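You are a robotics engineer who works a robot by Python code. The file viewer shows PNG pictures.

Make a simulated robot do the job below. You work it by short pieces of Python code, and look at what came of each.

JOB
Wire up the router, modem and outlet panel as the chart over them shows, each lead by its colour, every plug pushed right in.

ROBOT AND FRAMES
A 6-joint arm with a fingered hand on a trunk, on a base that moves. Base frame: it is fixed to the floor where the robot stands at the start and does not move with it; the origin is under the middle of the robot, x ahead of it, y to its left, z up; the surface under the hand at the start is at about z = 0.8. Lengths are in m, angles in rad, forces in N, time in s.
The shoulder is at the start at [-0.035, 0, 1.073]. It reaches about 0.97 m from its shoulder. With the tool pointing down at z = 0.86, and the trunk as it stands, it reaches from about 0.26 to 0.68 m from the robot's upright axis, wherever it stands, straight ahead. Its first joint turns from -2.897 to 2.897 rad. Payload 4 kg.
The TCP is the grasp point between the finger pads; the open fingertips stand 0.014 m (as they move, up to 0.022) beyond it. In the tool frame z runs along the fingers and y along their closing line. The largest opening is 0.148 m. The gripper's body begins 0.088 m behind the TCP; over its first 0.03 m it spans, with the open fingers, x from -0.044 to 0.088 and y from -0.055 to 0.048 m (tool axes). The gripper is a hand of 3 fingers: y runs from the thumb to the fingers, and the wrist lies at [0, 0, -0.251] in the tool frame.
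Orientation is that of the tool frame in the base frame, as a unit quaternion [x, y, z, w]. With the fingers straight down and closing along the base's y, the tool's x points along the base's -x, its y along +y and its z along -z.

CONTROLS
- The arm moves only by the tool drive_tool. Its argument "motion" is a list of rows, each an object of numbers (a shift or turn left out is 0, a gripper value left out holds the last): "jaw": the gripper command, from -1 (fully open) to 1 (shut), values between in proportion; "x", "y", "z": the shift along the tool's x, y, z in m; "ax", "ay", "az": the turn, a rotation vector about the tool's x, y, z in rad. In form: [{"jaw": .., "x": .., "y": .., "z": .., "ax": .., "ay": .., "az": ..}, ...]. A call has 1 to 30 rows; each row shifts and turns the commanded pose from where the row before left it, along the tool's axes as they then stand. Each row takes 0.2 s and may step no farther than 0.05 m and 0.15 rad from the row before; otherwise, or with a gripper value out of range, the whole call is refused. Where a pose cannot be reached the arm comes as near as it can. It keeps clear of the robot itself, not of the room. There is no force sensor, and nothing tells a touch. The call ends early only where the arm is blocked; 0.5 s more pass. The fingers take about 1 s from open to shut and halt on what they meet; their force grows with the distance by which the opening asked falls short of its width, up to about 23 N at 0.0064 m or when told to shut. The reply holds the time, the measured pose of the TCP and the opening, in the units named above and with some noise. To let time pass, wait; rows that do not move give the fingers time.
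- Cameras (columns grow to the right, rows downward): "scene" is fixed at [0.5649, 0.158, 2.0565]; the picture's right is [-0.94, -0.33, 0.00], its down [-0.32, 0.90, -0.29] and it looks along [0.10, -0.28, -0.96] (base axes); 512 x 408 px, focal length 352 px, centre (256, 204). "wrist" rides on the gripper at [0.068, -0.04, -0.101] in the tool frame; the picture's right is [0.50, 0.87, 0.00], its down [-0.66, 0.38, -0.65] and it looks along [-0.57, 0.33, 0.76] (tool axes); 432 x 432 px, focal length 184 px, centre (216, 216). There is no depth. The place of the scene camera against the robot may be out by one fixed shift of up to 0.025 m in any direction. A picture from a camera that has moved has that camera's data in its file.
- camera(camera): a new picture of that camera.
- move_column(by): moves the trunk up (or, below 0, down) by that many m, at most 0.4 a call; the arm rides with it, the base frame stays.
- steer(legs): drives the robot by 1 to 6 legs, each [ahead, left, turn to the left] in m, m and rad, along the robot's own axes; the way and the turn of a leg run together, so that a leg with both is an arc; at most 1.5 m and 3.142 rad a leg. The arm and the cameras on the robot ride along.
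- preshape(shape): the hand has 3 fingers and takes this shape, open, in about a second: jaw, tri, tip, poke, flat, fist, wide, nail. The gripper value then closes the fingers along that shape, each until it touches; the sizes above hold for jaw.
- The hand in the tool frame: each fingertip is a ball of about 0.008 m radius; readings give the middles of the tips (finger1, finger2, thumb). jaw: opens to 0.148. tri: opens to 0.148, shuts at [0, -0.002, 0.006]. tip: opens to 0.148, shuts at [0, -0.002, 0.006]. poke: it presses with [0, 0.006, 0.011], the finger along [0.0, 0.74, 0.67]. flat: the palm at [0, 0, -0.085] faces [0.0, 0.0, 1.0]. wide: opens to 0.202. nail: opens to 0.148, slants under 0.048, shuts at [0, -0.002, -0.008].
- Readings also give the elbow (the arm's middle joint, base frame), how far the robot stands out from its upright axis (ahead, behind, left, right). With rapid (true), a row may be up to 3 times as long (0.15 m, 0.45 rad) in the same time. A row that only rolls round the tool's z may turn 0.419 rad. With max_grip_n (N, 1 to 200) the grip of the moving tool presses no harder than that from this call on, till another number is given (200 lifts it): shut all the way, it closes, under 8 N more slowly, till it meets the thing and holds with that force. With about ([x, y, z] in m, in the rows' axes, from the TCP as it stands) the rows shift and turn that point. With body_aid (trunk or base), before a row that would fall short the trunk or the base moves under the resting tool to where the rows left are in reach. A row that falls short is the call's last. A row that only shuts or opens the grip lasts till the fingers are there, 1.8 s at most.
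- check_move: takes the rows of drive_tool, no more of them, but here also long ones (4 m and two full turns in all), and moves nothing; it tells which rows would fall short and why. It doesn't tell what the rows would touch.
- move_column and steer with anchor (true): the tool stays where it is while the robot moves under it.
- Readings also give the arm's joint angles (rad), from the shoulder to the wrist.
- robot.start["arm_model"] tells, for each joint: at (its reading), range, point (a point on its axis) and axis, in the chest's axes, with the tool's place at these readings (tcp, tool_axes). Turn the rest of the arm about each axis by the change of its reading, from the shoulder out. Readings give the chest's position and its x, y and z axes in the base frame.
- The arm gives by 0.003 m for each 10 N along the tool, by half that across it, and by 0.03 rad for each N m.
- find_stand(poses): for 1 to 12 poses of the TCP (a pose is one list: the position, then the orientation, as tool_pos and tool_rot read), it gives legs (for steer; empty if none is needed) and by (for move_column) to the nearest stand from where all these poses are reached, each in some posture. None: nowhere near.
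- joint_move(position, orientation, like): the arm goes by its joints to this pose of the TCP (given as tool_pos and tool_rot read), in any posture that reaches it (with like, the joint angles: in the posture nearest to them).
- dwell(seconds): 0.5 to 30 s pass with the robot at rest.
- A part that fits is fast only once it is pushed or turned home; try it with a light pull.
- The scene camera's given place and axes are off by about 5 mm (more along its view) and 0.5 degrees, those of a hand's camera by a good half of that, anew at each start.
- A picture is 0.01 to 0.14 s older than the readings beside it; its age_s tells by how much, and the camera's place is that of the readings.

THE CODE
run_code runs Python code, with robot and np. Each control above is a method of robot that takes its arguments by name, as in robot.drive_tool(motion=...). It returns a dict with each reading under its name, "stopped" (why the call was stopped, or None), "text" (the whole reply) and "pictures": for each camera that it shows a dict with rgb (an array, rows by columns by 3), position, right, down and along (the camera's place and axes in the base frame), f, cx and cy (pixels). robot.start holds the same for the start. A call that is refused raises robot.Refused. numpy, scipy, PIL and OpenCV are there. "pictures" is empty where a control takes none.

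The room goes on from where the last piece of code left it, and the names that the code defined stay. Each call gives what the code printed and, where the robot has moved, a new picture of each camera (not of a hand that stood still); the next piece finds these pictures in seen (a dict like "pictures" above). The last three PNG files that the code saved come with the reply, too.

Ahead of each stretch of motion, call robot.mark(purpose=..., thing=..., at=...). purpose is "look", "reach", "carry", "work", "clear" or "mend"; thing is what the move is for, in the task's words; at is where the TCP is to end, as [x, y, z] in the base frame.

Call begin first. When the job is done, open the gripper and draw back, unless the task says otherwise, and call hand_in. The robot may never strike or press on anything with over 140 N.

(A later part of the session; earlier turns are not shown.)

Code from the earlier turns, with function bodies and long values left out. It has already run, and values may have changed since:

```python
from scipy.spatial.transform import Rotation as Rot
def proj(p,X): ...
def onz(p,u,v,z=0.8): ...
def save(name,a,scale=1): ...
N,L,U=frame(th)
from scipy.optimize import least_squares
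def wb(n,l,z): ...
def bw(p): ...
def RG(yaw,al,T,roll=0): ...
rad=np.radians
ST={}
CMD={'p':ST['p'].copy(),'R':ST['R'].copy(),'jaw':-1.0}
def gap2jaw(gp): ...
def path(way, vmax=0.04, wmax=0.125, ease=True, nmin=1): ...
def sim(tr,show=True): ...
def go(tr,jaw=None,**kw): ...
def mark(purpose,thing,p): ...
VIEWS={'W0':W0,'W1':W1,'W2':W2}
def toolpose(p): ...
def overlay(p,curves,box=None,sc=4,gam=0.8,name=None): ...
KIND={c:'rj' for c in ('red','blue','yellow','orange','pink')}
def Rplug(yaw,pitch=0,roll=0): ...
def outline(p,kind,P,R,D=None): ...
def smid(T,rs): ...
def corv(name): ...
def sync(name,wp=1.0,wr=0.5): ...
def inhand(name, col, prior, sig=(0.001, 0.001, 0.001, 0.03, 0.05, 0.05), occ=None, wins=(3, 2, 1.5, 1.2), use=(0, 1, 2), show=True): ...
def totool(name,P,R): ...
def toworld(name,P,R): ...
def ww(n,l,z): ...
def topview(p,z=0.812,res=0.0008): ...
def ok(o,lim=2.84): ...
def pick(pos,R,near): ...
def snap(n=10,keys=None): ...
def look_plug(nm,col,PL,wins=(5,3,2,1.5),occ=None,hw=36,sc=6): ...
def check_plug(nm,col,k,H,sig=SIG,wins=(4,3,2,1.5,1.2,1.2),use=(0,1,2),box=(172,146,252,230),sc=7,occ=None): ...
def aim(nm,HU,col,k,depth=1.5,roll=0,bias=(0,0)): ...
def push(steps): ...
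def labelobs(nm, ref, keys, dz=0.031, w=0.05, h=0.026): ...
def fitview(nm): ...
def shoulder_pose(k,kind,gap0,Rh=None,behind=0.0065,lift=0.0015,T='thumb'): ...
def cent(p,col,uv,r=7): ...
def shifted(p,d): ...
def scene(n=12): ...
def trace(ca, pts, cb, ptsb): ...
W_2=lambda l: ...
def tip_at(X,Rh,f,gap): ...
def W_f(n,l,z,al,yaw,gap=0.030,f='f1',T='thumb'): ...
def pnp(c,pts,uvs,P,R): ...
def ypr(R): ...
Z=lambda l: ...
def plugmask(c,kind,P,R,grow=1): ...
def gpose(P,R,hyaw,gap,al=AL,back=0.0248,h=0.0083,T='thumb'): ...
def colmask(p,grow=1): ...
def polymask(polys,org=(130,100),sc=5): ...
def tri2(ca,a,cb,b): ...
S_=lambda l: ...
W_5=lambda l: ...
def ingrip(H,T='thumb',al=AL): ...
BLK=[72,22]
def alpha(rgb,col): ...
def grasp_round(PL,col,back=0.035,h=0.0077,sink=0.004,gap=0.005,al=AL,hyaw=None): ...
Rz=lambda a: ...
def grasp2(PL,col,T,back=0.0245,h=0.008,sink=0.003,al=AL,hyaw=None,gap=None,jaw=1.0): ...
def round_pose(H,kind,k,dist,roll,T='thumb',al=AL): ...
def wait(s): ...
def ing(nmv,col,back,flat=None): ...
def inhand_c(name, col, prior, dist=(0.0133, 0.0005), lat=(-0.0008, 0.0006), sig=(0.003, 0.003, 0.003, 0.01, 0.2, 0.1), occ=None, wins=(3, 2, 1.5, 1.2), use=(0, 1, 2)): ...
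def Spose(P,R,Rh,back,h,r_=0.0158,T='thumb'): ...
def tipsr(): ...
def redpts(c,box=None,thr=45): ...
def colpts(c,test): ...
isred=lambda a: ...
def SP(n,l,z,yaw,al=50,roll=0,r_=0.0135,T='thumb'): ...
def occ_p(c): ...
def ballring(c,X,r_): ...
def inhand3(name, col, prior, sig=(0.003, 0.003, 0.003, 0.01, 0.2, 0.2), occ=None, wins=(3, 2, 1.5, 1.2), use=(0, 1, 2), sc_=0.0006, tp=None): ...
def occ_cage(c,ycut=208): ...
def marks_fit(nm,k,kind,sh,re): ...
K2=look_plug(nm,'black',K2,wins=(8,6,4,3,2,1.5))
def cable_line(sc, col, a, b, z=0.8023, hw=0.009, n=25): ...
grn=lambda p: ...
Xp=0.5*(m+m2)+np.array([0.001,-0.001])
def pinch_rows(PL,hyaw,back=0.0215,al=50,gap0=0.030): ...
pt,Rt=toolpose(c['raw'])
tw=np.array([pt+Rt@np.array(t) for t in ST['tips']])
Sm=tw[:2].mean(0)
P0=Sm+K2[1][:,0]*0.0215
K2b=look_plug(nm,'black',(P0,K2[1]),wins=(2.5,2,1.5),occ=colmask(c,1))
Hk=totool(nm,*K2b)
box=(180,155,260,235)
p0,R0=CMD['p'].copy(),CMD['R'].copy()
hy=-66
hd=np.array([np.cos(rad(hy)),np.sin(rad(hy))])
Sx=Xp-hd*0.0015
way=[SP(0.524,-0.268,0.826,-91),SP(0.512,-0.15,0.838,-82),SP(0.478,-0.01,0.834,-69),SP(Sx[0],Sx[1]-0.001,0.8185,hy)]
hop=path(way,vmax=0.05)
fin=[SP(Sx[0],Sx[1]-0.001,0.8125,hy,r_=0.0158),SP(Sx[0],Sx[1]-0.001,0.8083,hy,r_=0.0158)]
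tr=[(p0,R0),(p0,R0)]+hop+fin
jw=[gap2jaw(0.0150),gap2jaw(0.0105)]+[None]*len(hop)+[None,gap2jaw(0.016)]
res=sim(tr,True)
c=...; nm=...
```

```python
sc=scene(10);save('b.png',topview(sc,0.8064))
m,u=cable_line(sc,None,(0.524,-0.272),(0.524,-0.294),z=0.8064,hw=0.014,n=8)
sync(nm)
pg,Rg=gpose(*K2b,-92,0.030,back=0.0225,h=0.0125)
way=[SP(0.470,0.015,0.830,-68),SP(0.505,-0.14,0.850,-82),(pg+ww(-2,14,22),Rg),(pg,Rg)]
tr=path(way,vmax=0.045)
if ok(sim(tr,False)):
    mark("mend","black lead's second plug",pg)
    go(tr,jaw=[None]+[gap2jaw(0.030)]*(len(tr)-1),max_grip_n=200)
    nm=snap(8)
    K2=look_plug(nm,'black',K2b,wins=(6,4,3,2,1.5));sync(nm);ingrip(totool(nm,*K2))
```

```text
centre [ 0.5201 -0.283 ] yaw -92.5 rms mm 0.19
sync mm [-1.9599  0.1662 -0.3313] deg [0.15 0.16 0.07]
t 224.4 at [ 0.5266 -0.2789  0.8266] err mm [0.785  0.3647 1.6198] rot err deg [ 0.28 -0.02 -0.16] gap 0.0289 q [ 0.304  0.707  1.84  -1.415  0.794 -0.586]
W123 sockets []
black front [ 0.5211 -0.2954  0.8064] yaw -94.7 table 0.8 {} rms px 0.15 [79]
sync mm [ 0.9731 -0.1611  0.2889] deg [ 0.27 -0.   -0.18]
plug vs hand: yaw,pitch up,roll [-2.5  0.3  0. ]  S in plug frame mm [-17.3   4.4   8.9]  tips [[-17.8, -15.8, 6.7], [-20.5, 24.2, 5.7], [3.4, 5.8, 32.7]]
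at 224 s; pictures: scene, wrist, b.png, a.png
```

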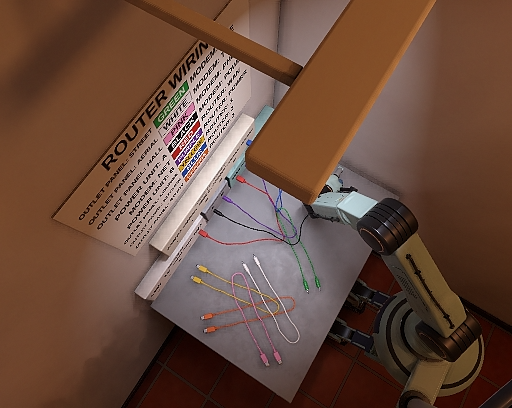

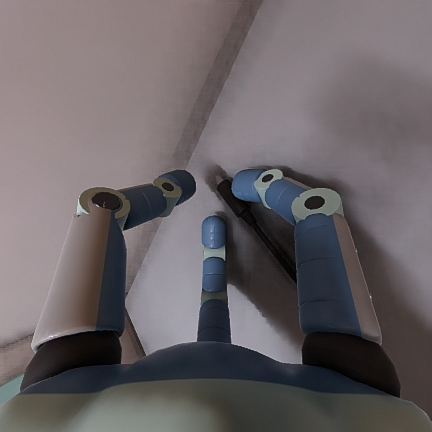

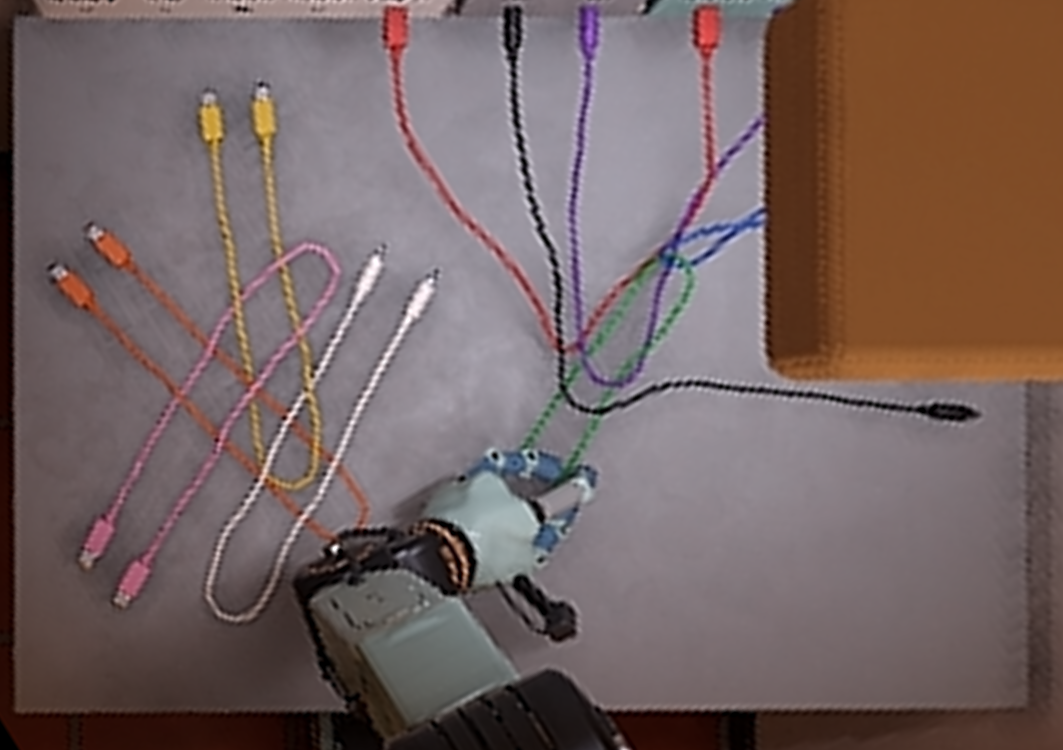

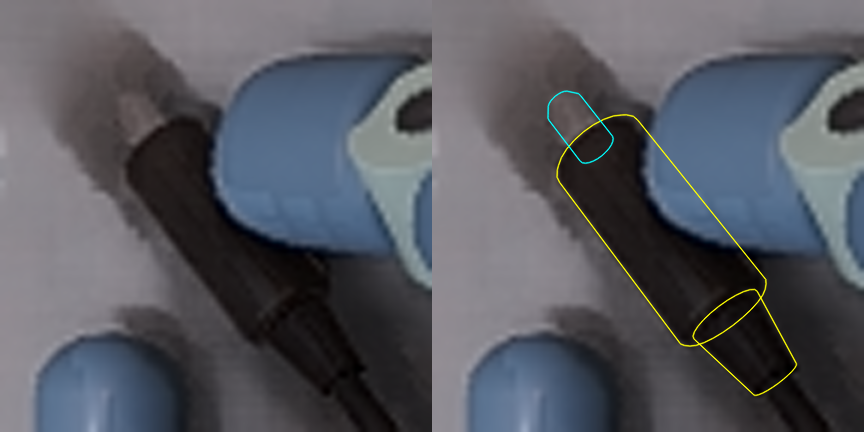

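```python
def pinch(PL,hyaw,thing,back=0.0205,al=50,purpose="reach"):
    Rh=RG(rad(hyaw),rad(al),'thumb');p1=Spose(*PL,Rh,back,0.0115);p2=Spose(*PL,Rh,back,0.0077)
    mark(purpose,thing,p2)
    go([(p1,Rh),(p1,Rh),(p2,Rh)],jaw=[None,gap2jaw(0.0138),None],max_grip_n=2);tipsr()
    go([(p2,Rh),(p2+U*0.0005,Rh)],jaw=gap2jaw(0.0100));tipsr()
def look_pinched(nm,col,PL,back=0.0205,wins=(2.5,2,1.5)):
    c=corv(nm);pt,Rt=toolpose(c['raw']);tw=np.array([pt+Rt@np.array(t) for t in ST['tips']])
    P0=tw[:2].mean(0)+PL[1][:,0]*back;P0[2]=PL[0][2]
    K=look_plug(nm,col,(P0,PL[1]),wins=wins,occ=colmask(c,1));H=totool(nm,*K);ingrip(H);box=(180,155,260,235)
    save('a.png',np.hstack([overlay(c,[],box,7,gam=0.5),overlay(c,outline(c,KIND[col],*K),box,7,gam=0.5)]));return K,H
pinch(K2,-94,"black lead's second plug",purpose="mend")
nm=snap(8);K2b,Hk=look_pinched(nm,'black',K2);sync(nm,0,0)
```

```text
t 225.7 at [ 0.5229 -0.2771  0.8186] err mm [ 0.1123 -1.508   1.1201] rot err deg [-0.09 -0.42 -0.04] gap 0.0134 q [ 0.295  0.726  1.836 -1.403  0.813 -0.555]
gap 0.0134 r [15.8 14.2 14.5] z [5.8 5.9 6. ]
t 226.6 at [ 0.5226 -0.2769  0.8187] err mm [-0.1273 -1.3577  0.7201] rot err deg [-0.09 -0.42 -0.04] gap 0.0099 q [ 0.295  0.726  1.836 -1.403  0.813 -0.555]
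gap 0.0099 r [14.9 14.7 12.7] z [6.7 6.6 5.9]
W124 sockets []
black front [ 0.5209 -0.2959  0.8064] yaw -94.2 table 0.8 {} rms px 0.2 [48]
plug vs hand: yaw,pitch up,roll [-0.3 -0.1 -0.2]  S in plug frame mm [-20.6   0.1   0.9]  tips [[-19.1, -13.1, 1.3], [-18.8, 13.4, 2.0], [-7.1, -0.3, 16.9]]
sync mm [-0.3696 -0.6614 -0.6493] deg [-0.11 -0.32  0.  ]
at 227 s; pictures: scene, wrist, a.png
```

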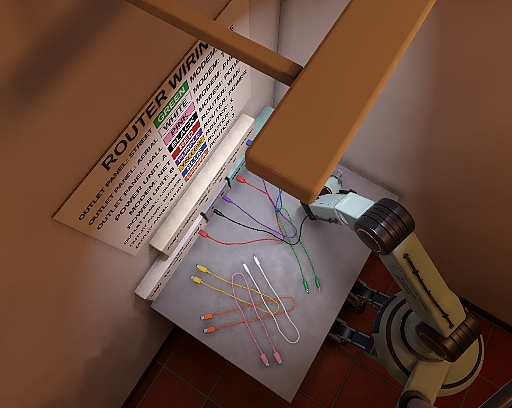

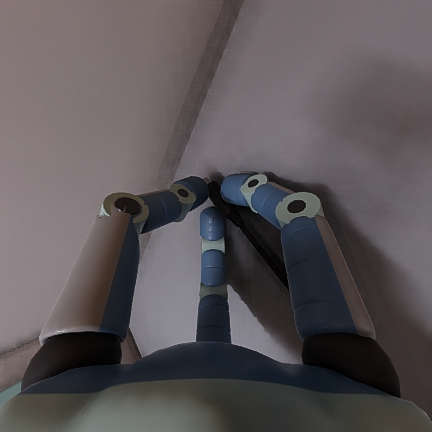

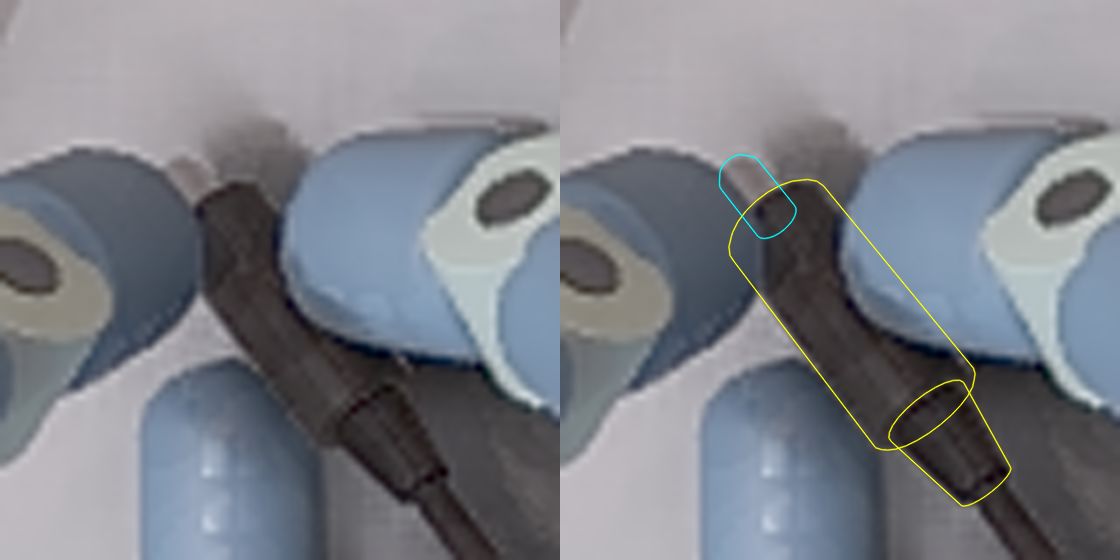

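```python
sync(nm)
hy=-66;hd=np.array([np.cos(rad(hy)),np.sin(rad(hy))]);Sx=Xp-hd*0.0015
tr1=[SP(0.5215,-0.277,0.815,-94),SP(0.514,-0.268,0.827,-92),SP(0.500,-0.240,0.834,-88),SP(0.486,-0.196,0.836,-83)]
print(ok(sim(tr1,False)))
mark("carry","black lead's second plug, onto the green cable to seat it in the fingers",SP(Sx[0],Sx[1],0.8083,hy)[0])
r=go(tr1);tipsr()
w=r['pictures']['wrist'] if 'wrist' in r['pictures'] else robot.camera(camera='wrist')['pictures']['wrist']
save('a.png',overlay(w,[],(150,130,300,280),6,gam=0.5))
```

```text
sync mm [-0.3696 -0.6614 -0.6493] deg [-0.11 -0.32  0.  ]
True
t 227.9 at [ 0.4874 -0.1979  0.8466] err mm [ 1.3919 -1.9904  1.701 ] rot err deg [-0.12  0.09 -0.1 ] gap 0.0103 q [ 0.161  0.546  2.162 -1.613  0.806 -0.347]
gap 0.0103 r [14.5 13.7 12.7] z [6.  6.9 5.9]
at 228 s; pictures: scene, wrist, a.png
```

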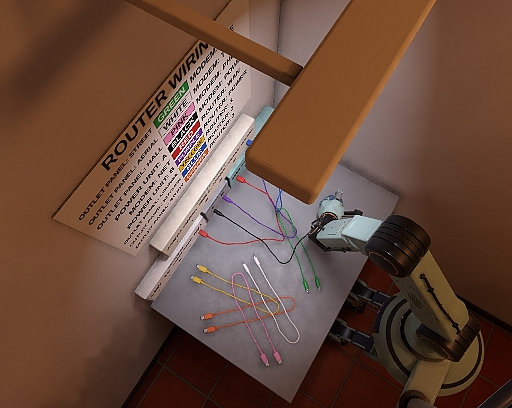

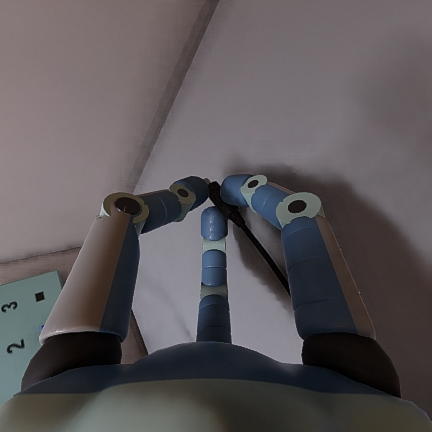

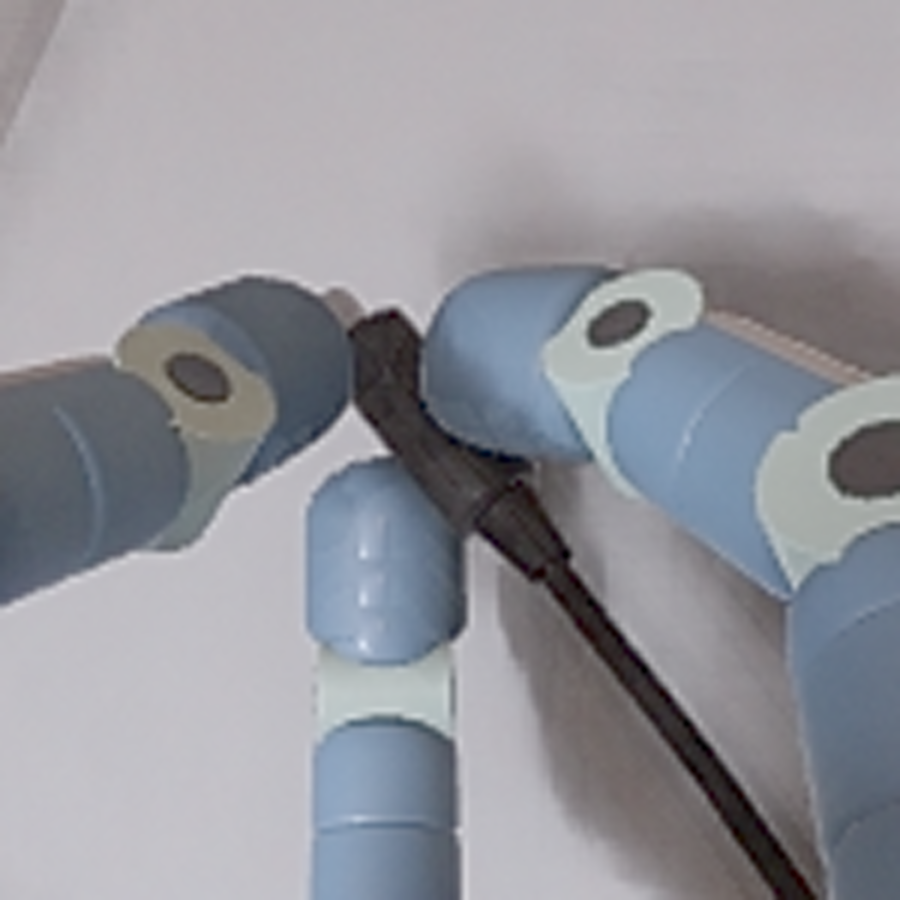

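```python
tr=[SP(0.477,-0.152,0.837,-79),SP(0.470,-0.104,0.837,-75),SP(0.466,-0.056,0.835,-71),SP(0.464,-0.010,0.831,-68),SP(Sx[0],Sx[1]-0.009,0.824,hy),SP(Sx[0],Sx[1]-0.001,0.8170,hy),
    SP(Sx[0],Sx[1]-0.001,0.8118,hy,r_=0.0158),SP(Sx[0],Sx[1]-0.001,0.8083,hy,r_=0.0158)]
go(tr,jaw=[None]*7+[gap2jaw(0.016)]);tipsr()
nm=snap(8);c=corv(nm);save('b.png',c['rgb'],2)
save('a.png',overlay(c,[],(165,140,275,250),8,gam=0.6))
```

```text
t 230.1 at [0.4639 0.0314 0.8222] err mm [-0.2347 -1.1232  4.1201] rot err deg [-0.07  0.09 -0.01] gap 0.017 q [-0.422  0.588  2.304 -1.499  0.944 -0.12 ]
gap 0.017 r [13.7 14.1 16.6] z [3.7 3.8 6.3]
W125 sockets []
at 231 s; pictures: scene, wrist, b.png, a.png
```

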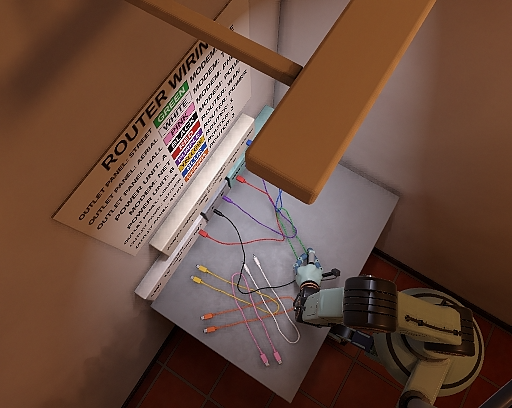

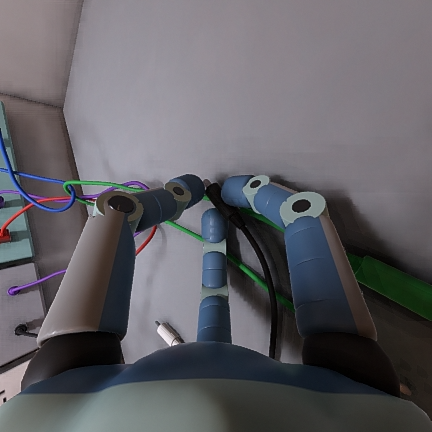

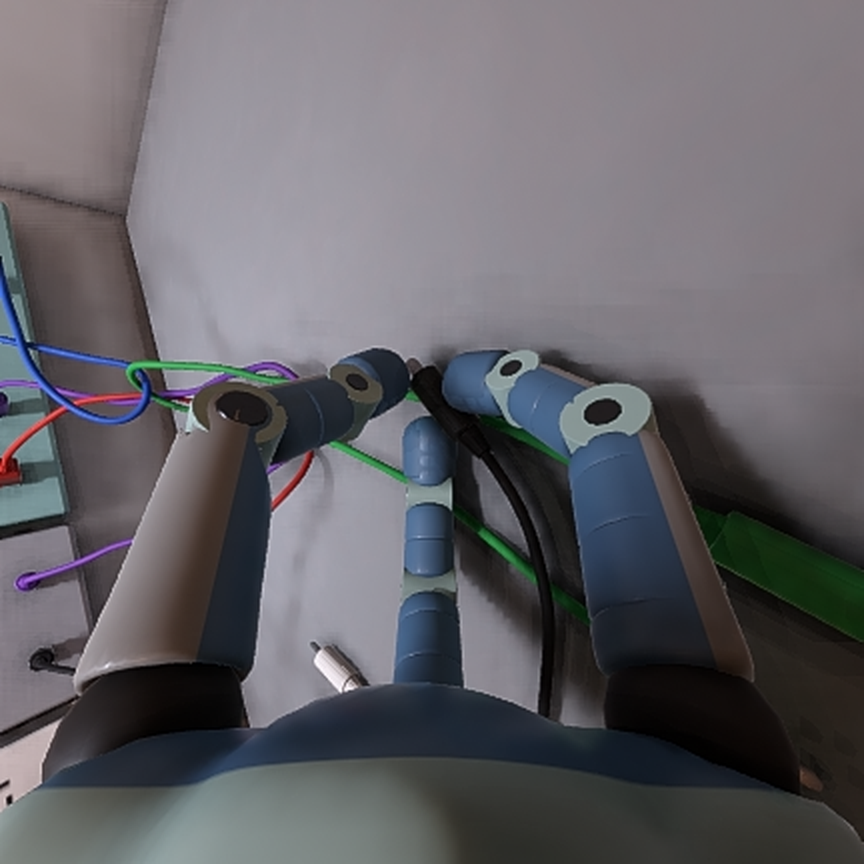

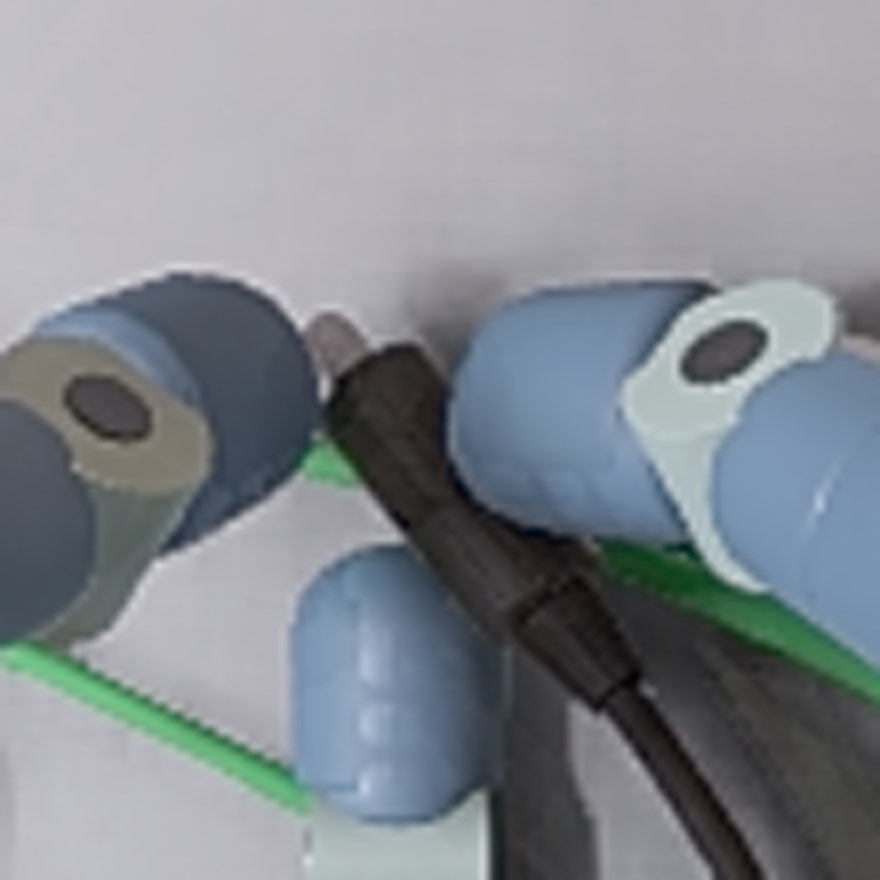

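```python
occ=colmask(c,1)
Hn=inhand_c(nm,'black',Hk,dist=(0.0128,0.0008),lat=(0,0.0007),occ=occ,wins=(4,3,2,1.5),use=(0,1,2))
ingrip(Hn)
P,R=toworld(nm,*Hn);pt,Rt=toolpose(c['raw']);print(bw(P),ypr(R),'axis at S',bw(P-R[:,0]*0.019), 'tips',[bw(pt+Rt@np.array(t)).round(4) for t in ST['tips']]);sync(nm,0,0)
print('green',[bw(onz(c,165+x/8,140+y/8,0.8023)).round(4) for x,y in [(330,465),(620,562),(760,625),(860,665)]])
c0=corv('W122');print('green before',[bw(onz(c0,165+x/8,140+y/8,0.8023)).round(4) for x,y in [(330,465),(460,508),(620,570),(860,695)]])
box=(180,155,260,235)
save('a.png',np.hstack([overlay(c,[],box,7,gam=0.5),overlay(c,outline(c,'dc',P,R),box,7,gam=0.5)]))
```

```text
rms px 0.19 contact res [-0.  -0.6] 90
plug vs hand: yaw,pitch up,roll [-0.5  2.3 -0.2]  S in plug frame mm [-19.3  -0.9   1.8]  tips [[-20.1, -12.5, 3.9], [-19.8, 11.6, 4.5], [-2.2, -0.3, 19.9]]
[0.4708 0.0163 0.8097] [-66.4   2.3  -0.4] axis at S [0.4632 0.0337 0.809 ] tips [array([0.4513, 0.0299, 0.8129]), array([0.4736, 0.0392, 0.8133]), array([0.4695, 0.019 , 0.8295])]
sync mm [-1.4337  0.4302  2.7629] deg [-0.06  0.12  0.04]
green [array([0.4859, 0.0187, 0.8023]), array([0.4554, 0.0399, 0.8023]), array([0.4441, 0.0493, 0.8023]), array([0.4368, 0.055 , 0.8023])]
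green before [array([0.4825, 0.0194, 0.8023]), array([0.468 , 0.0294, 0.8023]), array([0.4531, 0.0407, 0.8023]), array([0.4356, 0.0569, 0.8023])]
at 231 s; pictures: a.png
```

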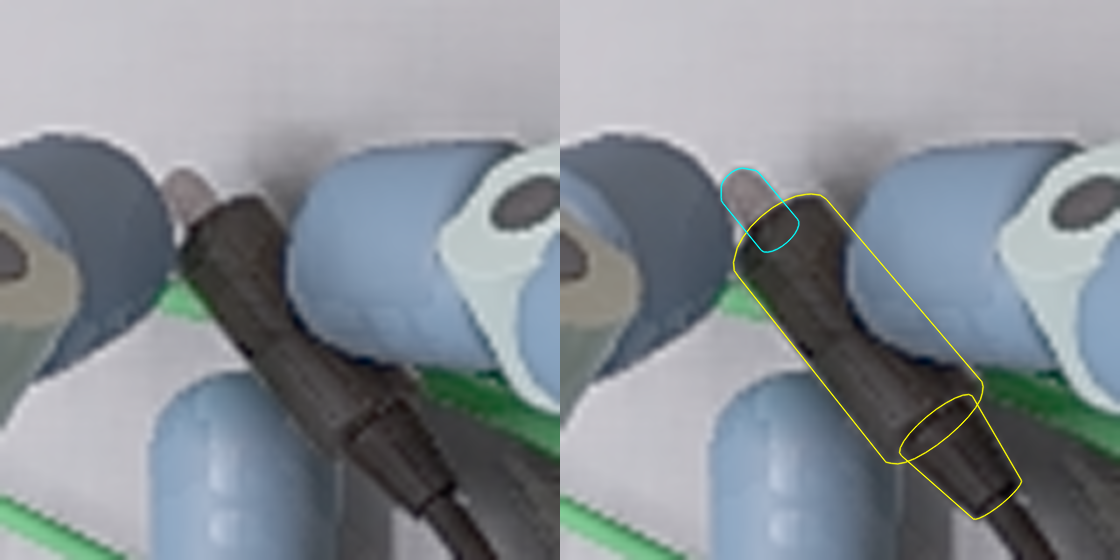

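```python
p0,R0=CMD['p'].copy(),CMD['R'].copy()
go([(p0+U*0.0015,R0),(p0+U*0.0012,R0),(p0+U*0.0008,R0)],jaw=gap2jaw(0.0205));tipsr()
nm=snap(8);c=corv(nm);occ=colmask(c,1)
Hp=totool(nm,P+U*0.0015,R)
Hn=inhand(nm,'black',Hp,sig=(0.003,0.0015,0.001,0.01,0.15,0.1),occ=occ,wins=(4,3,2,1.5),use=(0,1,2))
ingrip(Hn)
P,R=toworld(nm,*Hn);pt,Rt=toolpose(c['raw']);print(bw(P),ypr(R),'axis at S',bw(P-R[:,0]*0.019), 'tips',[bw(pt+Rt@np.array(t)).round(4) for t in ST['tips']]);sync(nm,0,0)
save('a.png',np.hstack([overlay(c,[],box,7,gam=0.5),overlay(c,outline(c,'dc',P,R),box,7,gam=0.5)]))
```

```text
t 231.3 at [0.4639 0.0315 0.8223] err mm [-0.257  -1.0257  3.4201] rot err deg [ 0.03  0.12 -0.  ] gap 0.0195 q [-0.422  0.586  2.306 -1.497  0.944 -0.12 ]
gap 0.0195 r [18.7 19.4 18.4] z [6.2 6.  6.2]
W126 sockets []
in hand: shift mm [ 0.26 -1.36  0.21] roll,pitchdown,yaw deg [  0.  -12.1  -5.9] n 46 rms px 0.33
plug vs hand: yaw,pitch up,roll [-6.5 14.4  0.7]  S in plug frame mm [-19.7   0.6   0. ]  tips [[-20.3, -14.4, -2.3], [-23.3, 16.6, -1.3], [2.1, 2.6, 15.2]]
[0.4676 0.0154 0.8156] [-72.4  14.4   0.5] axis at S [0.462  0.0329 0.8109] tips [array([0.4481, 0.0292, 0.8082]), array([0.4766, 0.0417, 0.8087]), array([0.4694, 0.0178, 0.8309])]
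sync mm [-1.3626  0.5032  1.9347] deg [-0.    0.14  0.05]
at 232 s; pictures: scene, wrist, a.png
```

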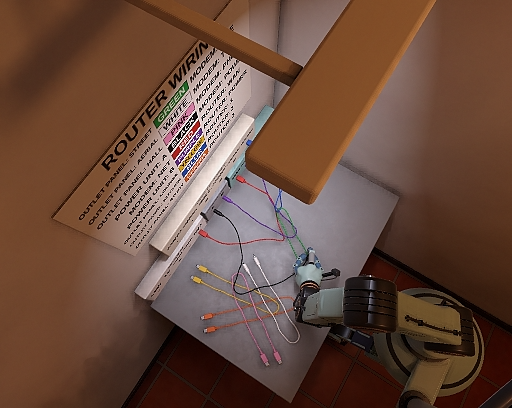

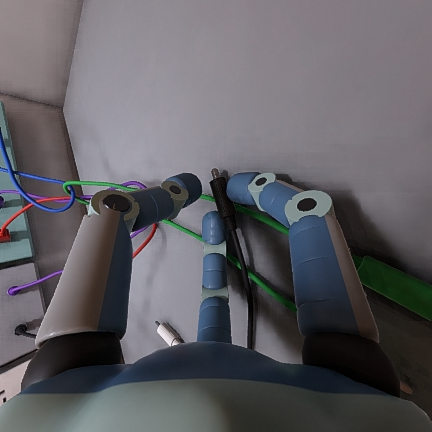

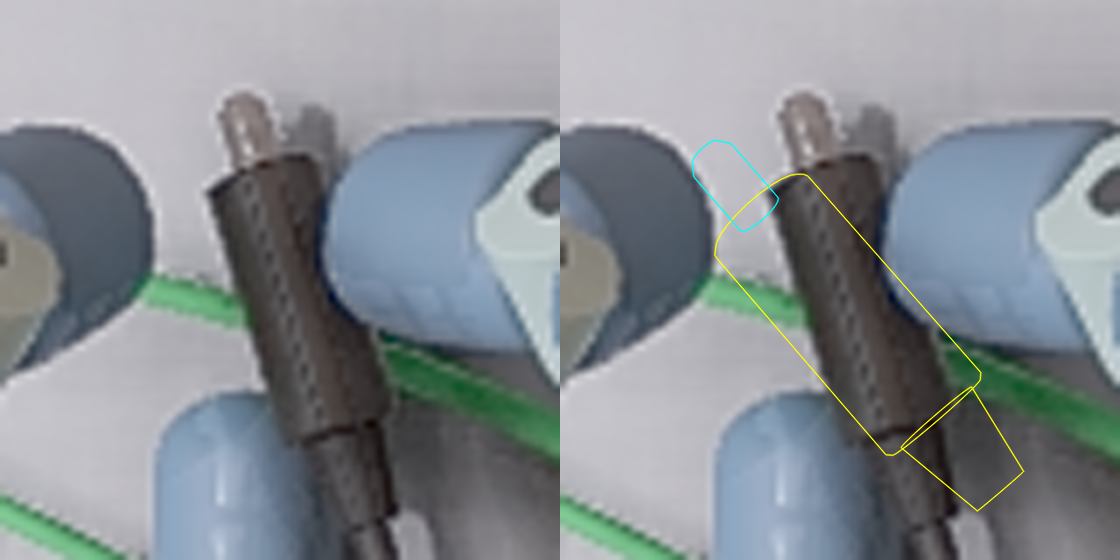

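```python
R1=Rplug(rad(-92));P1=wb(0.4615,0.0125,0.8105)
Hn=inhand(nm,'black',totool(nm,P1,R1),sig=(0.003,0.002,0.0012,0.01,0.15,0.15),occ=occ,wins=(5,4,3,2,1.5,1.2),use=(0,1,2))
ingrip(Hn)
P,R=toworld(nm,*Hn);print(bw(P),ypr(R),'axis at S',bw(P-R[:,0]*0.020))
save('a.png',np.hstack([overlay(c,[],box,7,gam=0.5),overlay(c,outline(c,'dc',P,R),box,7,gam=0.5)]))
sc=scene(8);save('b.png',topview(sc,0.8025))
```

```text
in hand: shift mm [-0.96  0.87 -0.76] roll,pitchdown,yaw deg [ 0.  -0.2  0.5] n 103 rms px 0.18
plug vs hand: yaw,pitch up,roll [-25.6   0.2   0.2]  S in plug frame mm [-20.3  -0.7   1. ]  tips [[-15.4, -14.9, -1.5], [-28.6, 13.3, -1.0], [-4.5, 6.7, 21.1]]
[0.4626 0.0134 0.8098] [-91.5   0.2   0. ] axis at S [0.4631 0.0334 0.8097]
at 232 s; pictures: a.png, b.png
```

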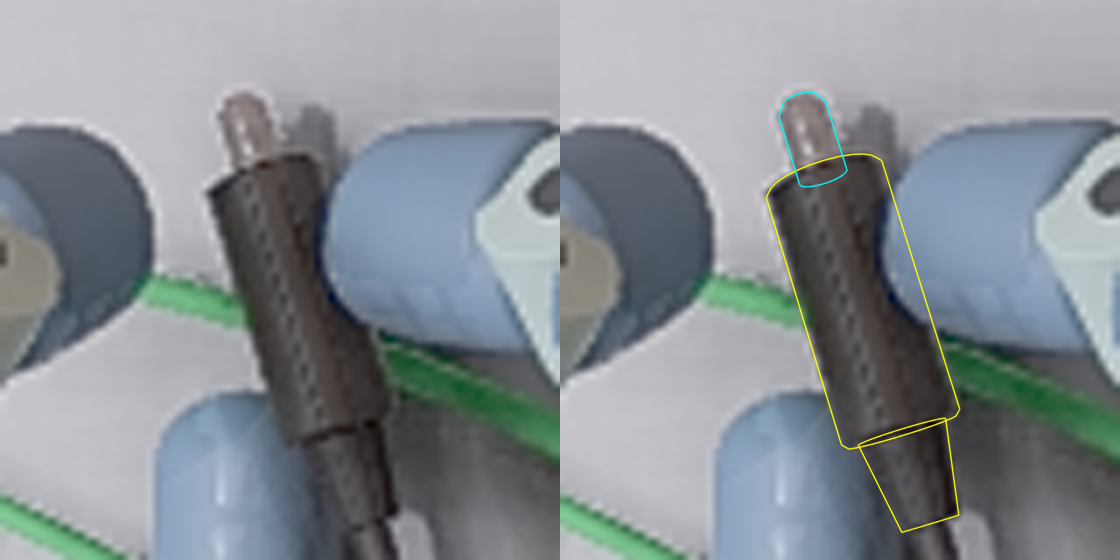

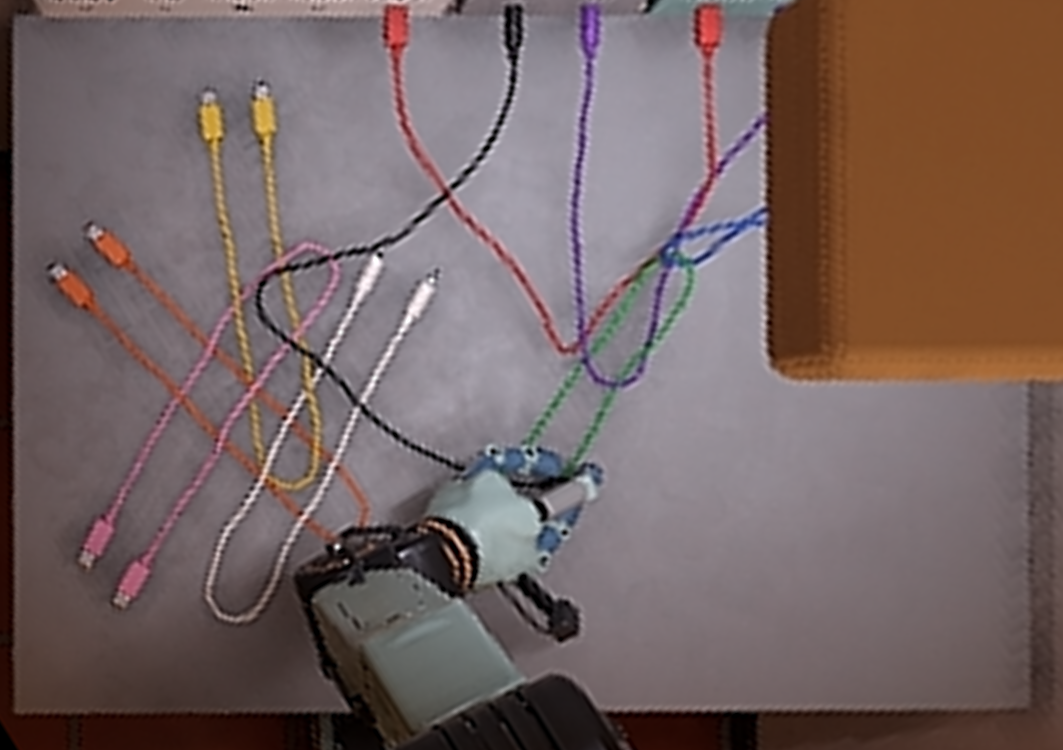

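```python
sync(nm)
Sx2=bw(P-R[:,0]*0.0195)
tr=[SP(Sx2[0],Sx2[1],0.8086,-72,r_=0.0185),SP(Sx2[0],Sx2[1],0.8084,-79,r_=0.0185),SP(Sx2[0],Sx2[1],0.8080,-79,r_=0.0170),SP(Sx2[0],Sx2[1],0.8076,-79,r_=0.0155),SP(Sx2[0],Sx2[1],0.8076,-79,r_=0.0155)]
print([(bw(t[0]-CMD['p'])*1000).round(1) for t in tr])
mark("reach","black lead's second plug",tr[-1][0])
go(tr,jaw=[None,None,gap2jaw(0.0110),None,None],max_grip_n=2);tipsr()
nm=snap(8);c=corv(nm);occ=colmask(c,1)
Hn=inhand_c(nm,'black',totool(nm,P,Rplug(rad(-85))),dist=(0.0130,0.0008),lat=(0,0.0007),occ=occ,wins=(4,3,2,1.5),use=(0,1,2))
ingrip(Hn)
P,R=toworld(nm,*Hn);pt,Rt=toolpose(c['raw']);print(bw(P),ypr(R),'axis at S',bw(P-R[:,0]*0.019), 'tips',[bw(pt+Rt@np.array(t)).round(4) for t in ST['tips']]);sync(nm,0,0)
save('a.png',np.hstack([overlay(c,[],box,7,gam=0.5),overlay(c,outline(c,'dc',P,R),box,7,gam=0.5)]))
```

```text
sync mm [-1.3626  0.5032  1.9347] deg [-0.    0.14  0.05]
[array([ 0.8, -1.5, -1.4]), array([ 0.6, -1.5, -1.6]), array([ 0.5, -1.1, -2.6]), array([ 0.4, -0.6, -3.5]), array([ 0.4, -0.6, -3.5])]
t 232.9 at [0.4654 0.031  0.8169] err mm [ 2.2396 -1.4036 -0.365 ] rot err deg [ 0.01  0.21 -0.09] gap 0.0131 q [-0.407  0.632  2.161 -1.236  0.99  -0.213]
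gap 0.0131 r [12.9 14.9 12.7] z [5.1 5.1 5. ]
W127 sockets []
rms px 0.34 contact res [0.5 0.8] 58
plug vs hand: yaw,pitch up,roll [-10.9   2.8   0.2]  S in plug frame mm [-23.7  -0.6   3.4]  tips [[-20.4, -11.7, 5.6], [-25.5, 12.8, 5.4], [-10.3, 1.8, 19.4]]
[0.466  0.0089 0.8057] [-90.    2.8   0.1] axis at S [0.466  0.0279 0.8048] tips [array([0.4543, 0.0295, 0.8104]), array([0.4788, 0.0346, 0.8099]), array([0.4678, 0.0201, 0.8246])]
sync mm [ 2.4056 -0.5312  0.7952] deg [-0.    0.14 -0.09]
at 233 s; pictures: scene, wrist, a.png
```

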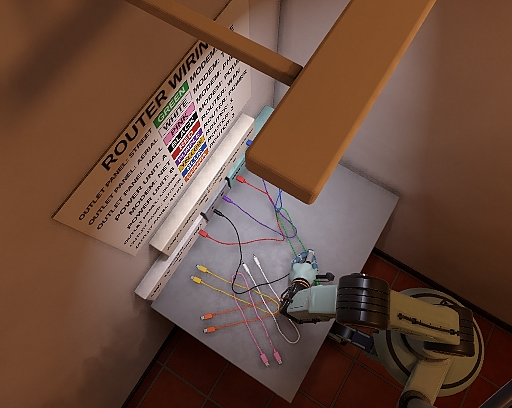

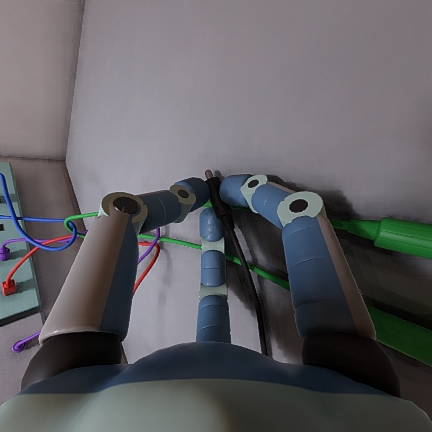

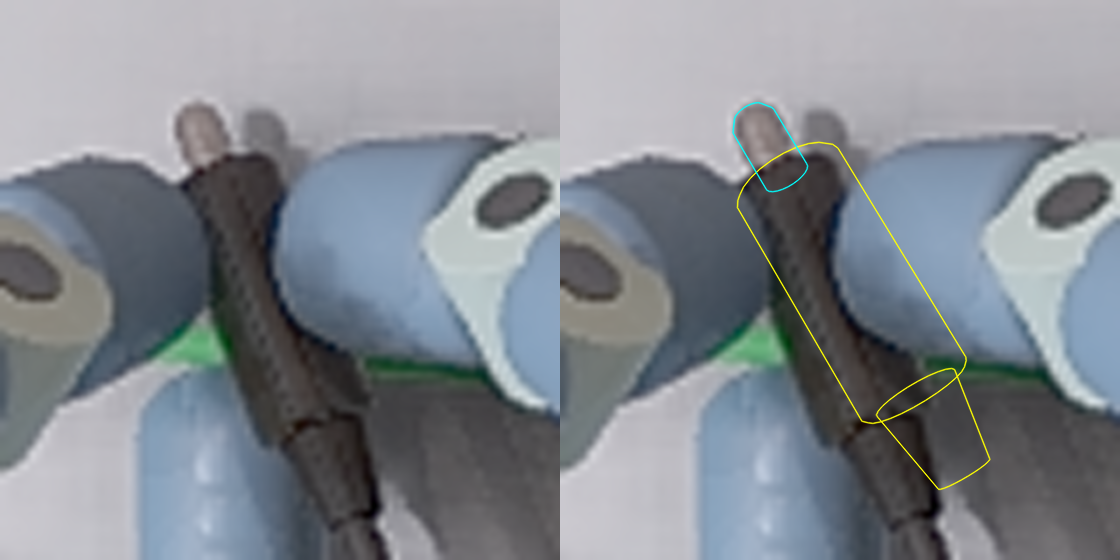

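```python
def fit_marks(nm,col,H0,marks,contact=2,dist=0.013,occ=None,use=(0,1,2),wins=(2,1.5,1.2)):
    # marks: {axial position: pixel}; gives a start for the edge fit
    c=corv(nm);pt,Rt=toolpose(c['raw']);tp=VIEWS[nm]['tips'][:contact];P0,R0=H0
    def un(x):
        R=R0@Rot.from_rotvec([0,x[3],x[4]]).as_matrix();return P0+x[:3],R
    def f(x):
        P,R=un(x);t=(tp-P)@R;d=np.hypot(t[:,1],t[:,2])
        return np.r_[np.concatenate([(proj(c,pt+Rt@(P+R[:,0]*a))-uv)/0.4 for a,uv in marks.items()]),(d-dist)/0.0008,x[:3]/0.006,x[3:]/0.3]
    s=least_squares(f,np.zeros(5),x_scale=[0.001]*3+[0.03]*2);H=un(s.x);print('marks res',s.fun[:2*len(marks)+contact].round(1))
    return inhand(nm,col,H,sig=(0.001,0.001,0.001,0.01,0.05,0.05),occ=colmask(c,1) if occ is None else occ,wins=wins,use=use)
def px(x,y,box=(180,155),s=7): return np.array([box[0]+x/s,box[1]+y/s])
Hn=fit_marks(nm,'black',Hn,{0.0075:px(199,120),-0.028:px(318,425),-0.0378:px(354,522)})
ingrip(Hn)
P,R=toworld(nm,*Hn);print(bw(P),ypr(R),'axis at S',bw(P-R[:,0]*0.019))
save('a.png',np.hstack([overlay(c,[],box,7,gam=0.5),overlay(c,outline(c,'dc',P,R),box,7,gam=0.5)]));print(ST['ch'])
```

```text
marks res [-0.   0.2  0.   1.  -0.2 -1.1 -1.8 -1.1]
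in hand: shift mm [ 0.1  -0.05  0.06] roll,pitchdown,yaw deg [ 0.  -0.1  0.8] n 87 rms px 0.16
plug vs hand: yaw,pitch up,roll [-17.4  -2.3   0.2]  S in plug frame mm [-21.2  -0.9  -2.9]  tips [[-16.9, -11.6, -0.4], [-24.7, 12.2, -1.3], [-9.6, 2.9, 14.1]]
[0.4639 0.0114 0.8101] [-96.5  -2.3   0.2] axis at S [0.4661 0.0302 0.8109]
(array([0.0507, 0.0491, 1.0771]), array([[ 0.9614,  0.2207,  0.1644],
       [-0.2175,  0.9754, -0.0372],
       [-0.1686,  0.    ,  0.9857]]))
at 233 s; pictures: a.png
```

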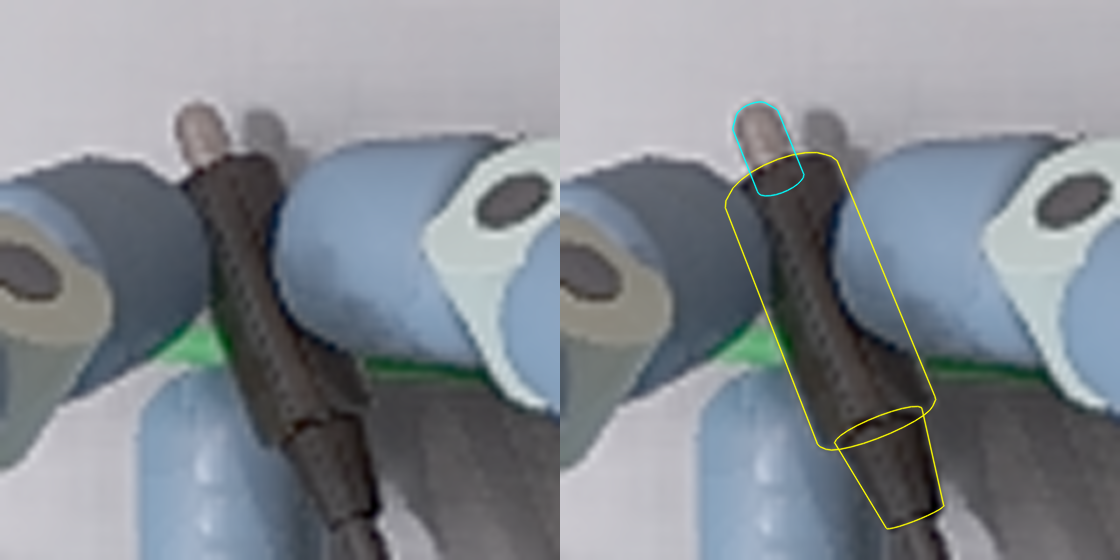

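```python
sync(nm);p0,R0=CMD['p'].copy(),CMD['R'].copy()
go([(p0-U*0.0028,R0)]*3);tipsr()
nm=snap(8);c=corv(nm);occ=colmask(c,1)
Hn=inhand_c(nm,'black',Hn,dist=(0.0124,0.0008),lat=(0,0.0007),occ=occ,wins=(3,2,1.5,1.2),use=(0,1,2))
ingrip(Hn)
P,R=toworld(nm,*Hn);pt,Rt=toolpose(c['raw']);print(bw(P),ypr(R),'axis at S',bw(P-R[:,0]*0.019), 'tips',[bw(pt+Rt@np.array(t)).round(4) for t in ST['tips']]);sync(nm,0,0)
save('a.png',np.hstack([overlay(c,[],box,7,gam=0.5),overlay(c,outline(c,'dc',P,R),box,7,gam=0.5)]))
```

```text
sync mm [ 2.4056 -0.5312  0.7952] deg [-0.    0.14 -0.09]
t 233.6 at [0.466  0.0329 0.8155] err mm [0.4293 1.0079 0.2398] rot err deg [-0.07  0.02  0.  ] gap 0.0134 q [-0.408  0.637  2.159 -1.237  0.99  -0.208]
gap 0.0134 r [13.  14.2 12.8] z [4.7 5.5 5.5]
W128 sockets []
rms px 0.18 contact res [-0.3 -0.2] 78
plug vs hand: yaw,pitch up,roll [-16.7  -6.4   0.3]  S in plug frame mm [-21.4  -1.2  -4.2]  tips [[-17.4, -12.2, -0.9], [-23.7, 12.0, -2.0], [-10.6, 2.9, 13.4]]
[0.4638 0.0113 0.8065] [-95.7  -6.3   0.2] axis at S [0.4657 0.0301 0.8086] tips [array([0.4534, 0.0299, 0.8075]), array([0.4781, 0.0338, 0.8071]), array([0.4675, 0.02  , 0.8209])]
sync mm [-0.6288  0.3148 -0.587 ] deg [-0.04  0.    0.  ]
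at 234 s; pictures: scene, wrist, a.png
```

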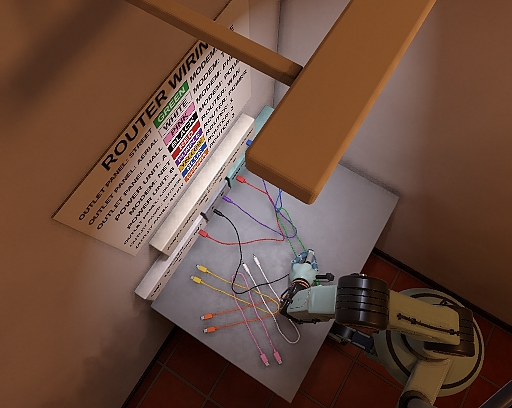

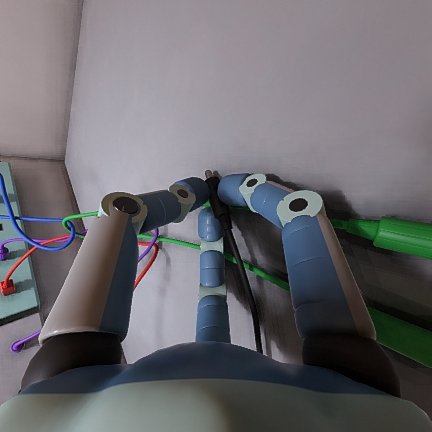

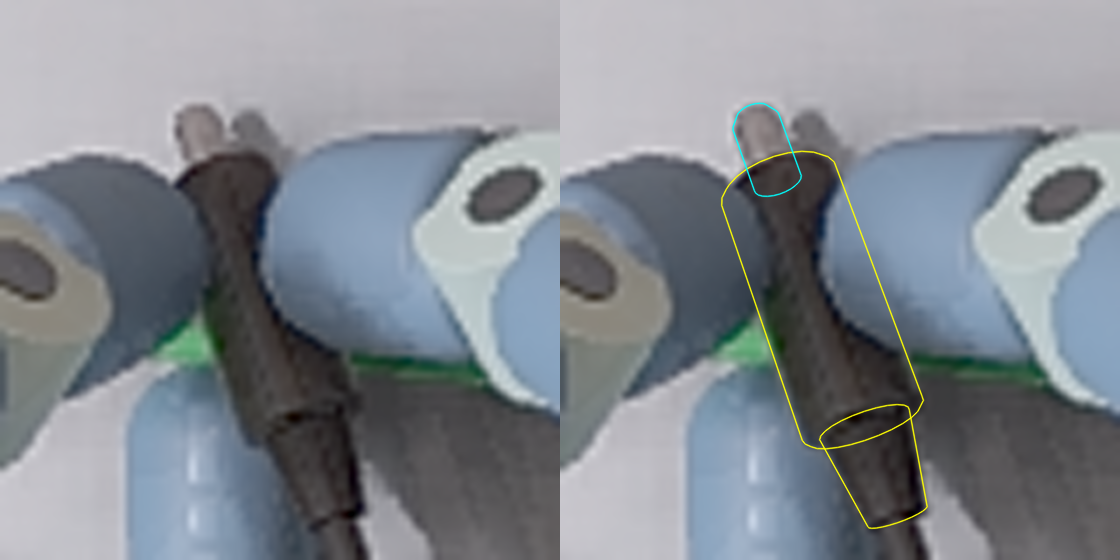

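```python
sync(nm);S0=bw(CMD['p']+CMD['R']@smid('thumb',0.0135))
tr=[SP(S0[0],S0[1],0.812,-79,53),SP(S0[0]+0.002,S0[1],0.821,-79,58),SP(S0[0]+0.005,S0[1],0.830,-79,63)]
if ok(sim(tr,True)):
    mark("carry","black lead's second plug to the modem's POWER socket",tr[-1][0])
    go(tr);wait(0.8);tipsr()
    nm=snap(8);c=corv(nm);occ=colmask(c,1)
    Hn=inhand_c(nm,'black',Hn,dist=(0.0126,0.0008),lat=(0,0.0007),occ=occ,wins=(4,3,2,1.5,1.2),use=(0,1,2))
    ingrip(Hn,al=rad(63))
    P,R=toworld(nm,*Hn)
    save('a.png',np.hstack([overlay(c,[],box,7,gam=0.5),overlay(c,outline(c,'dc',P,R),box,7,gam=0.5)]))
```

```text
sync mm [-0.6288  0.3148 -0.587 ] deg [-0.04  0.    0.  ]
[[-0.43  0.65  2.15 -1.24  1.04 -0.19  0.    0.46  0.03  0.82  0.43  0.23  0.97]
 [-0.45  0.68  2.13 -1.24  1.14 -0.17  0.    0.47  0.03  0.83  0.43  0.24  0.96]
 [-0.48  0.72  2.1  -1.23  1.23 -0.16  0.    0.47  0.03  0.84  0.43  0.25  0.95]]
t 234.7 at [0.4706 0.0339 0.8379] err mm [ 1.032  -0.2164 -0.7474] rot err deg [ 0.09 -0.1  -0.04] gap 0.0135 q [-0.475  0.719  2.096 -1.234  1.227 -0.155]
gap 0.0135 [[11.7, 5.2, 4.4], [-12.5, 5.9, 4.8], [0.0, -11.6, 5.3]] [0.4707 0.0338 0.8378]
gap 0.0135 r [12.8 13.8 11.6] z [4.4 4.8 5.3]
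W129 sockets ['1']
rms px 0.17 contact res [-1.2 -0.1] 97
plug vs hand: yaw,pitch up,roll [-16.2   8.8   4. ]  S in plug frame mm [-21.   -0.7  -3. ]  tips [[-17.1, -11.7, 0.6], [-23.8, 11.5, -0.8], [-10.1, 2.8, 13.3]]
at 235 s; pictures: scene, wrist, a.png
```

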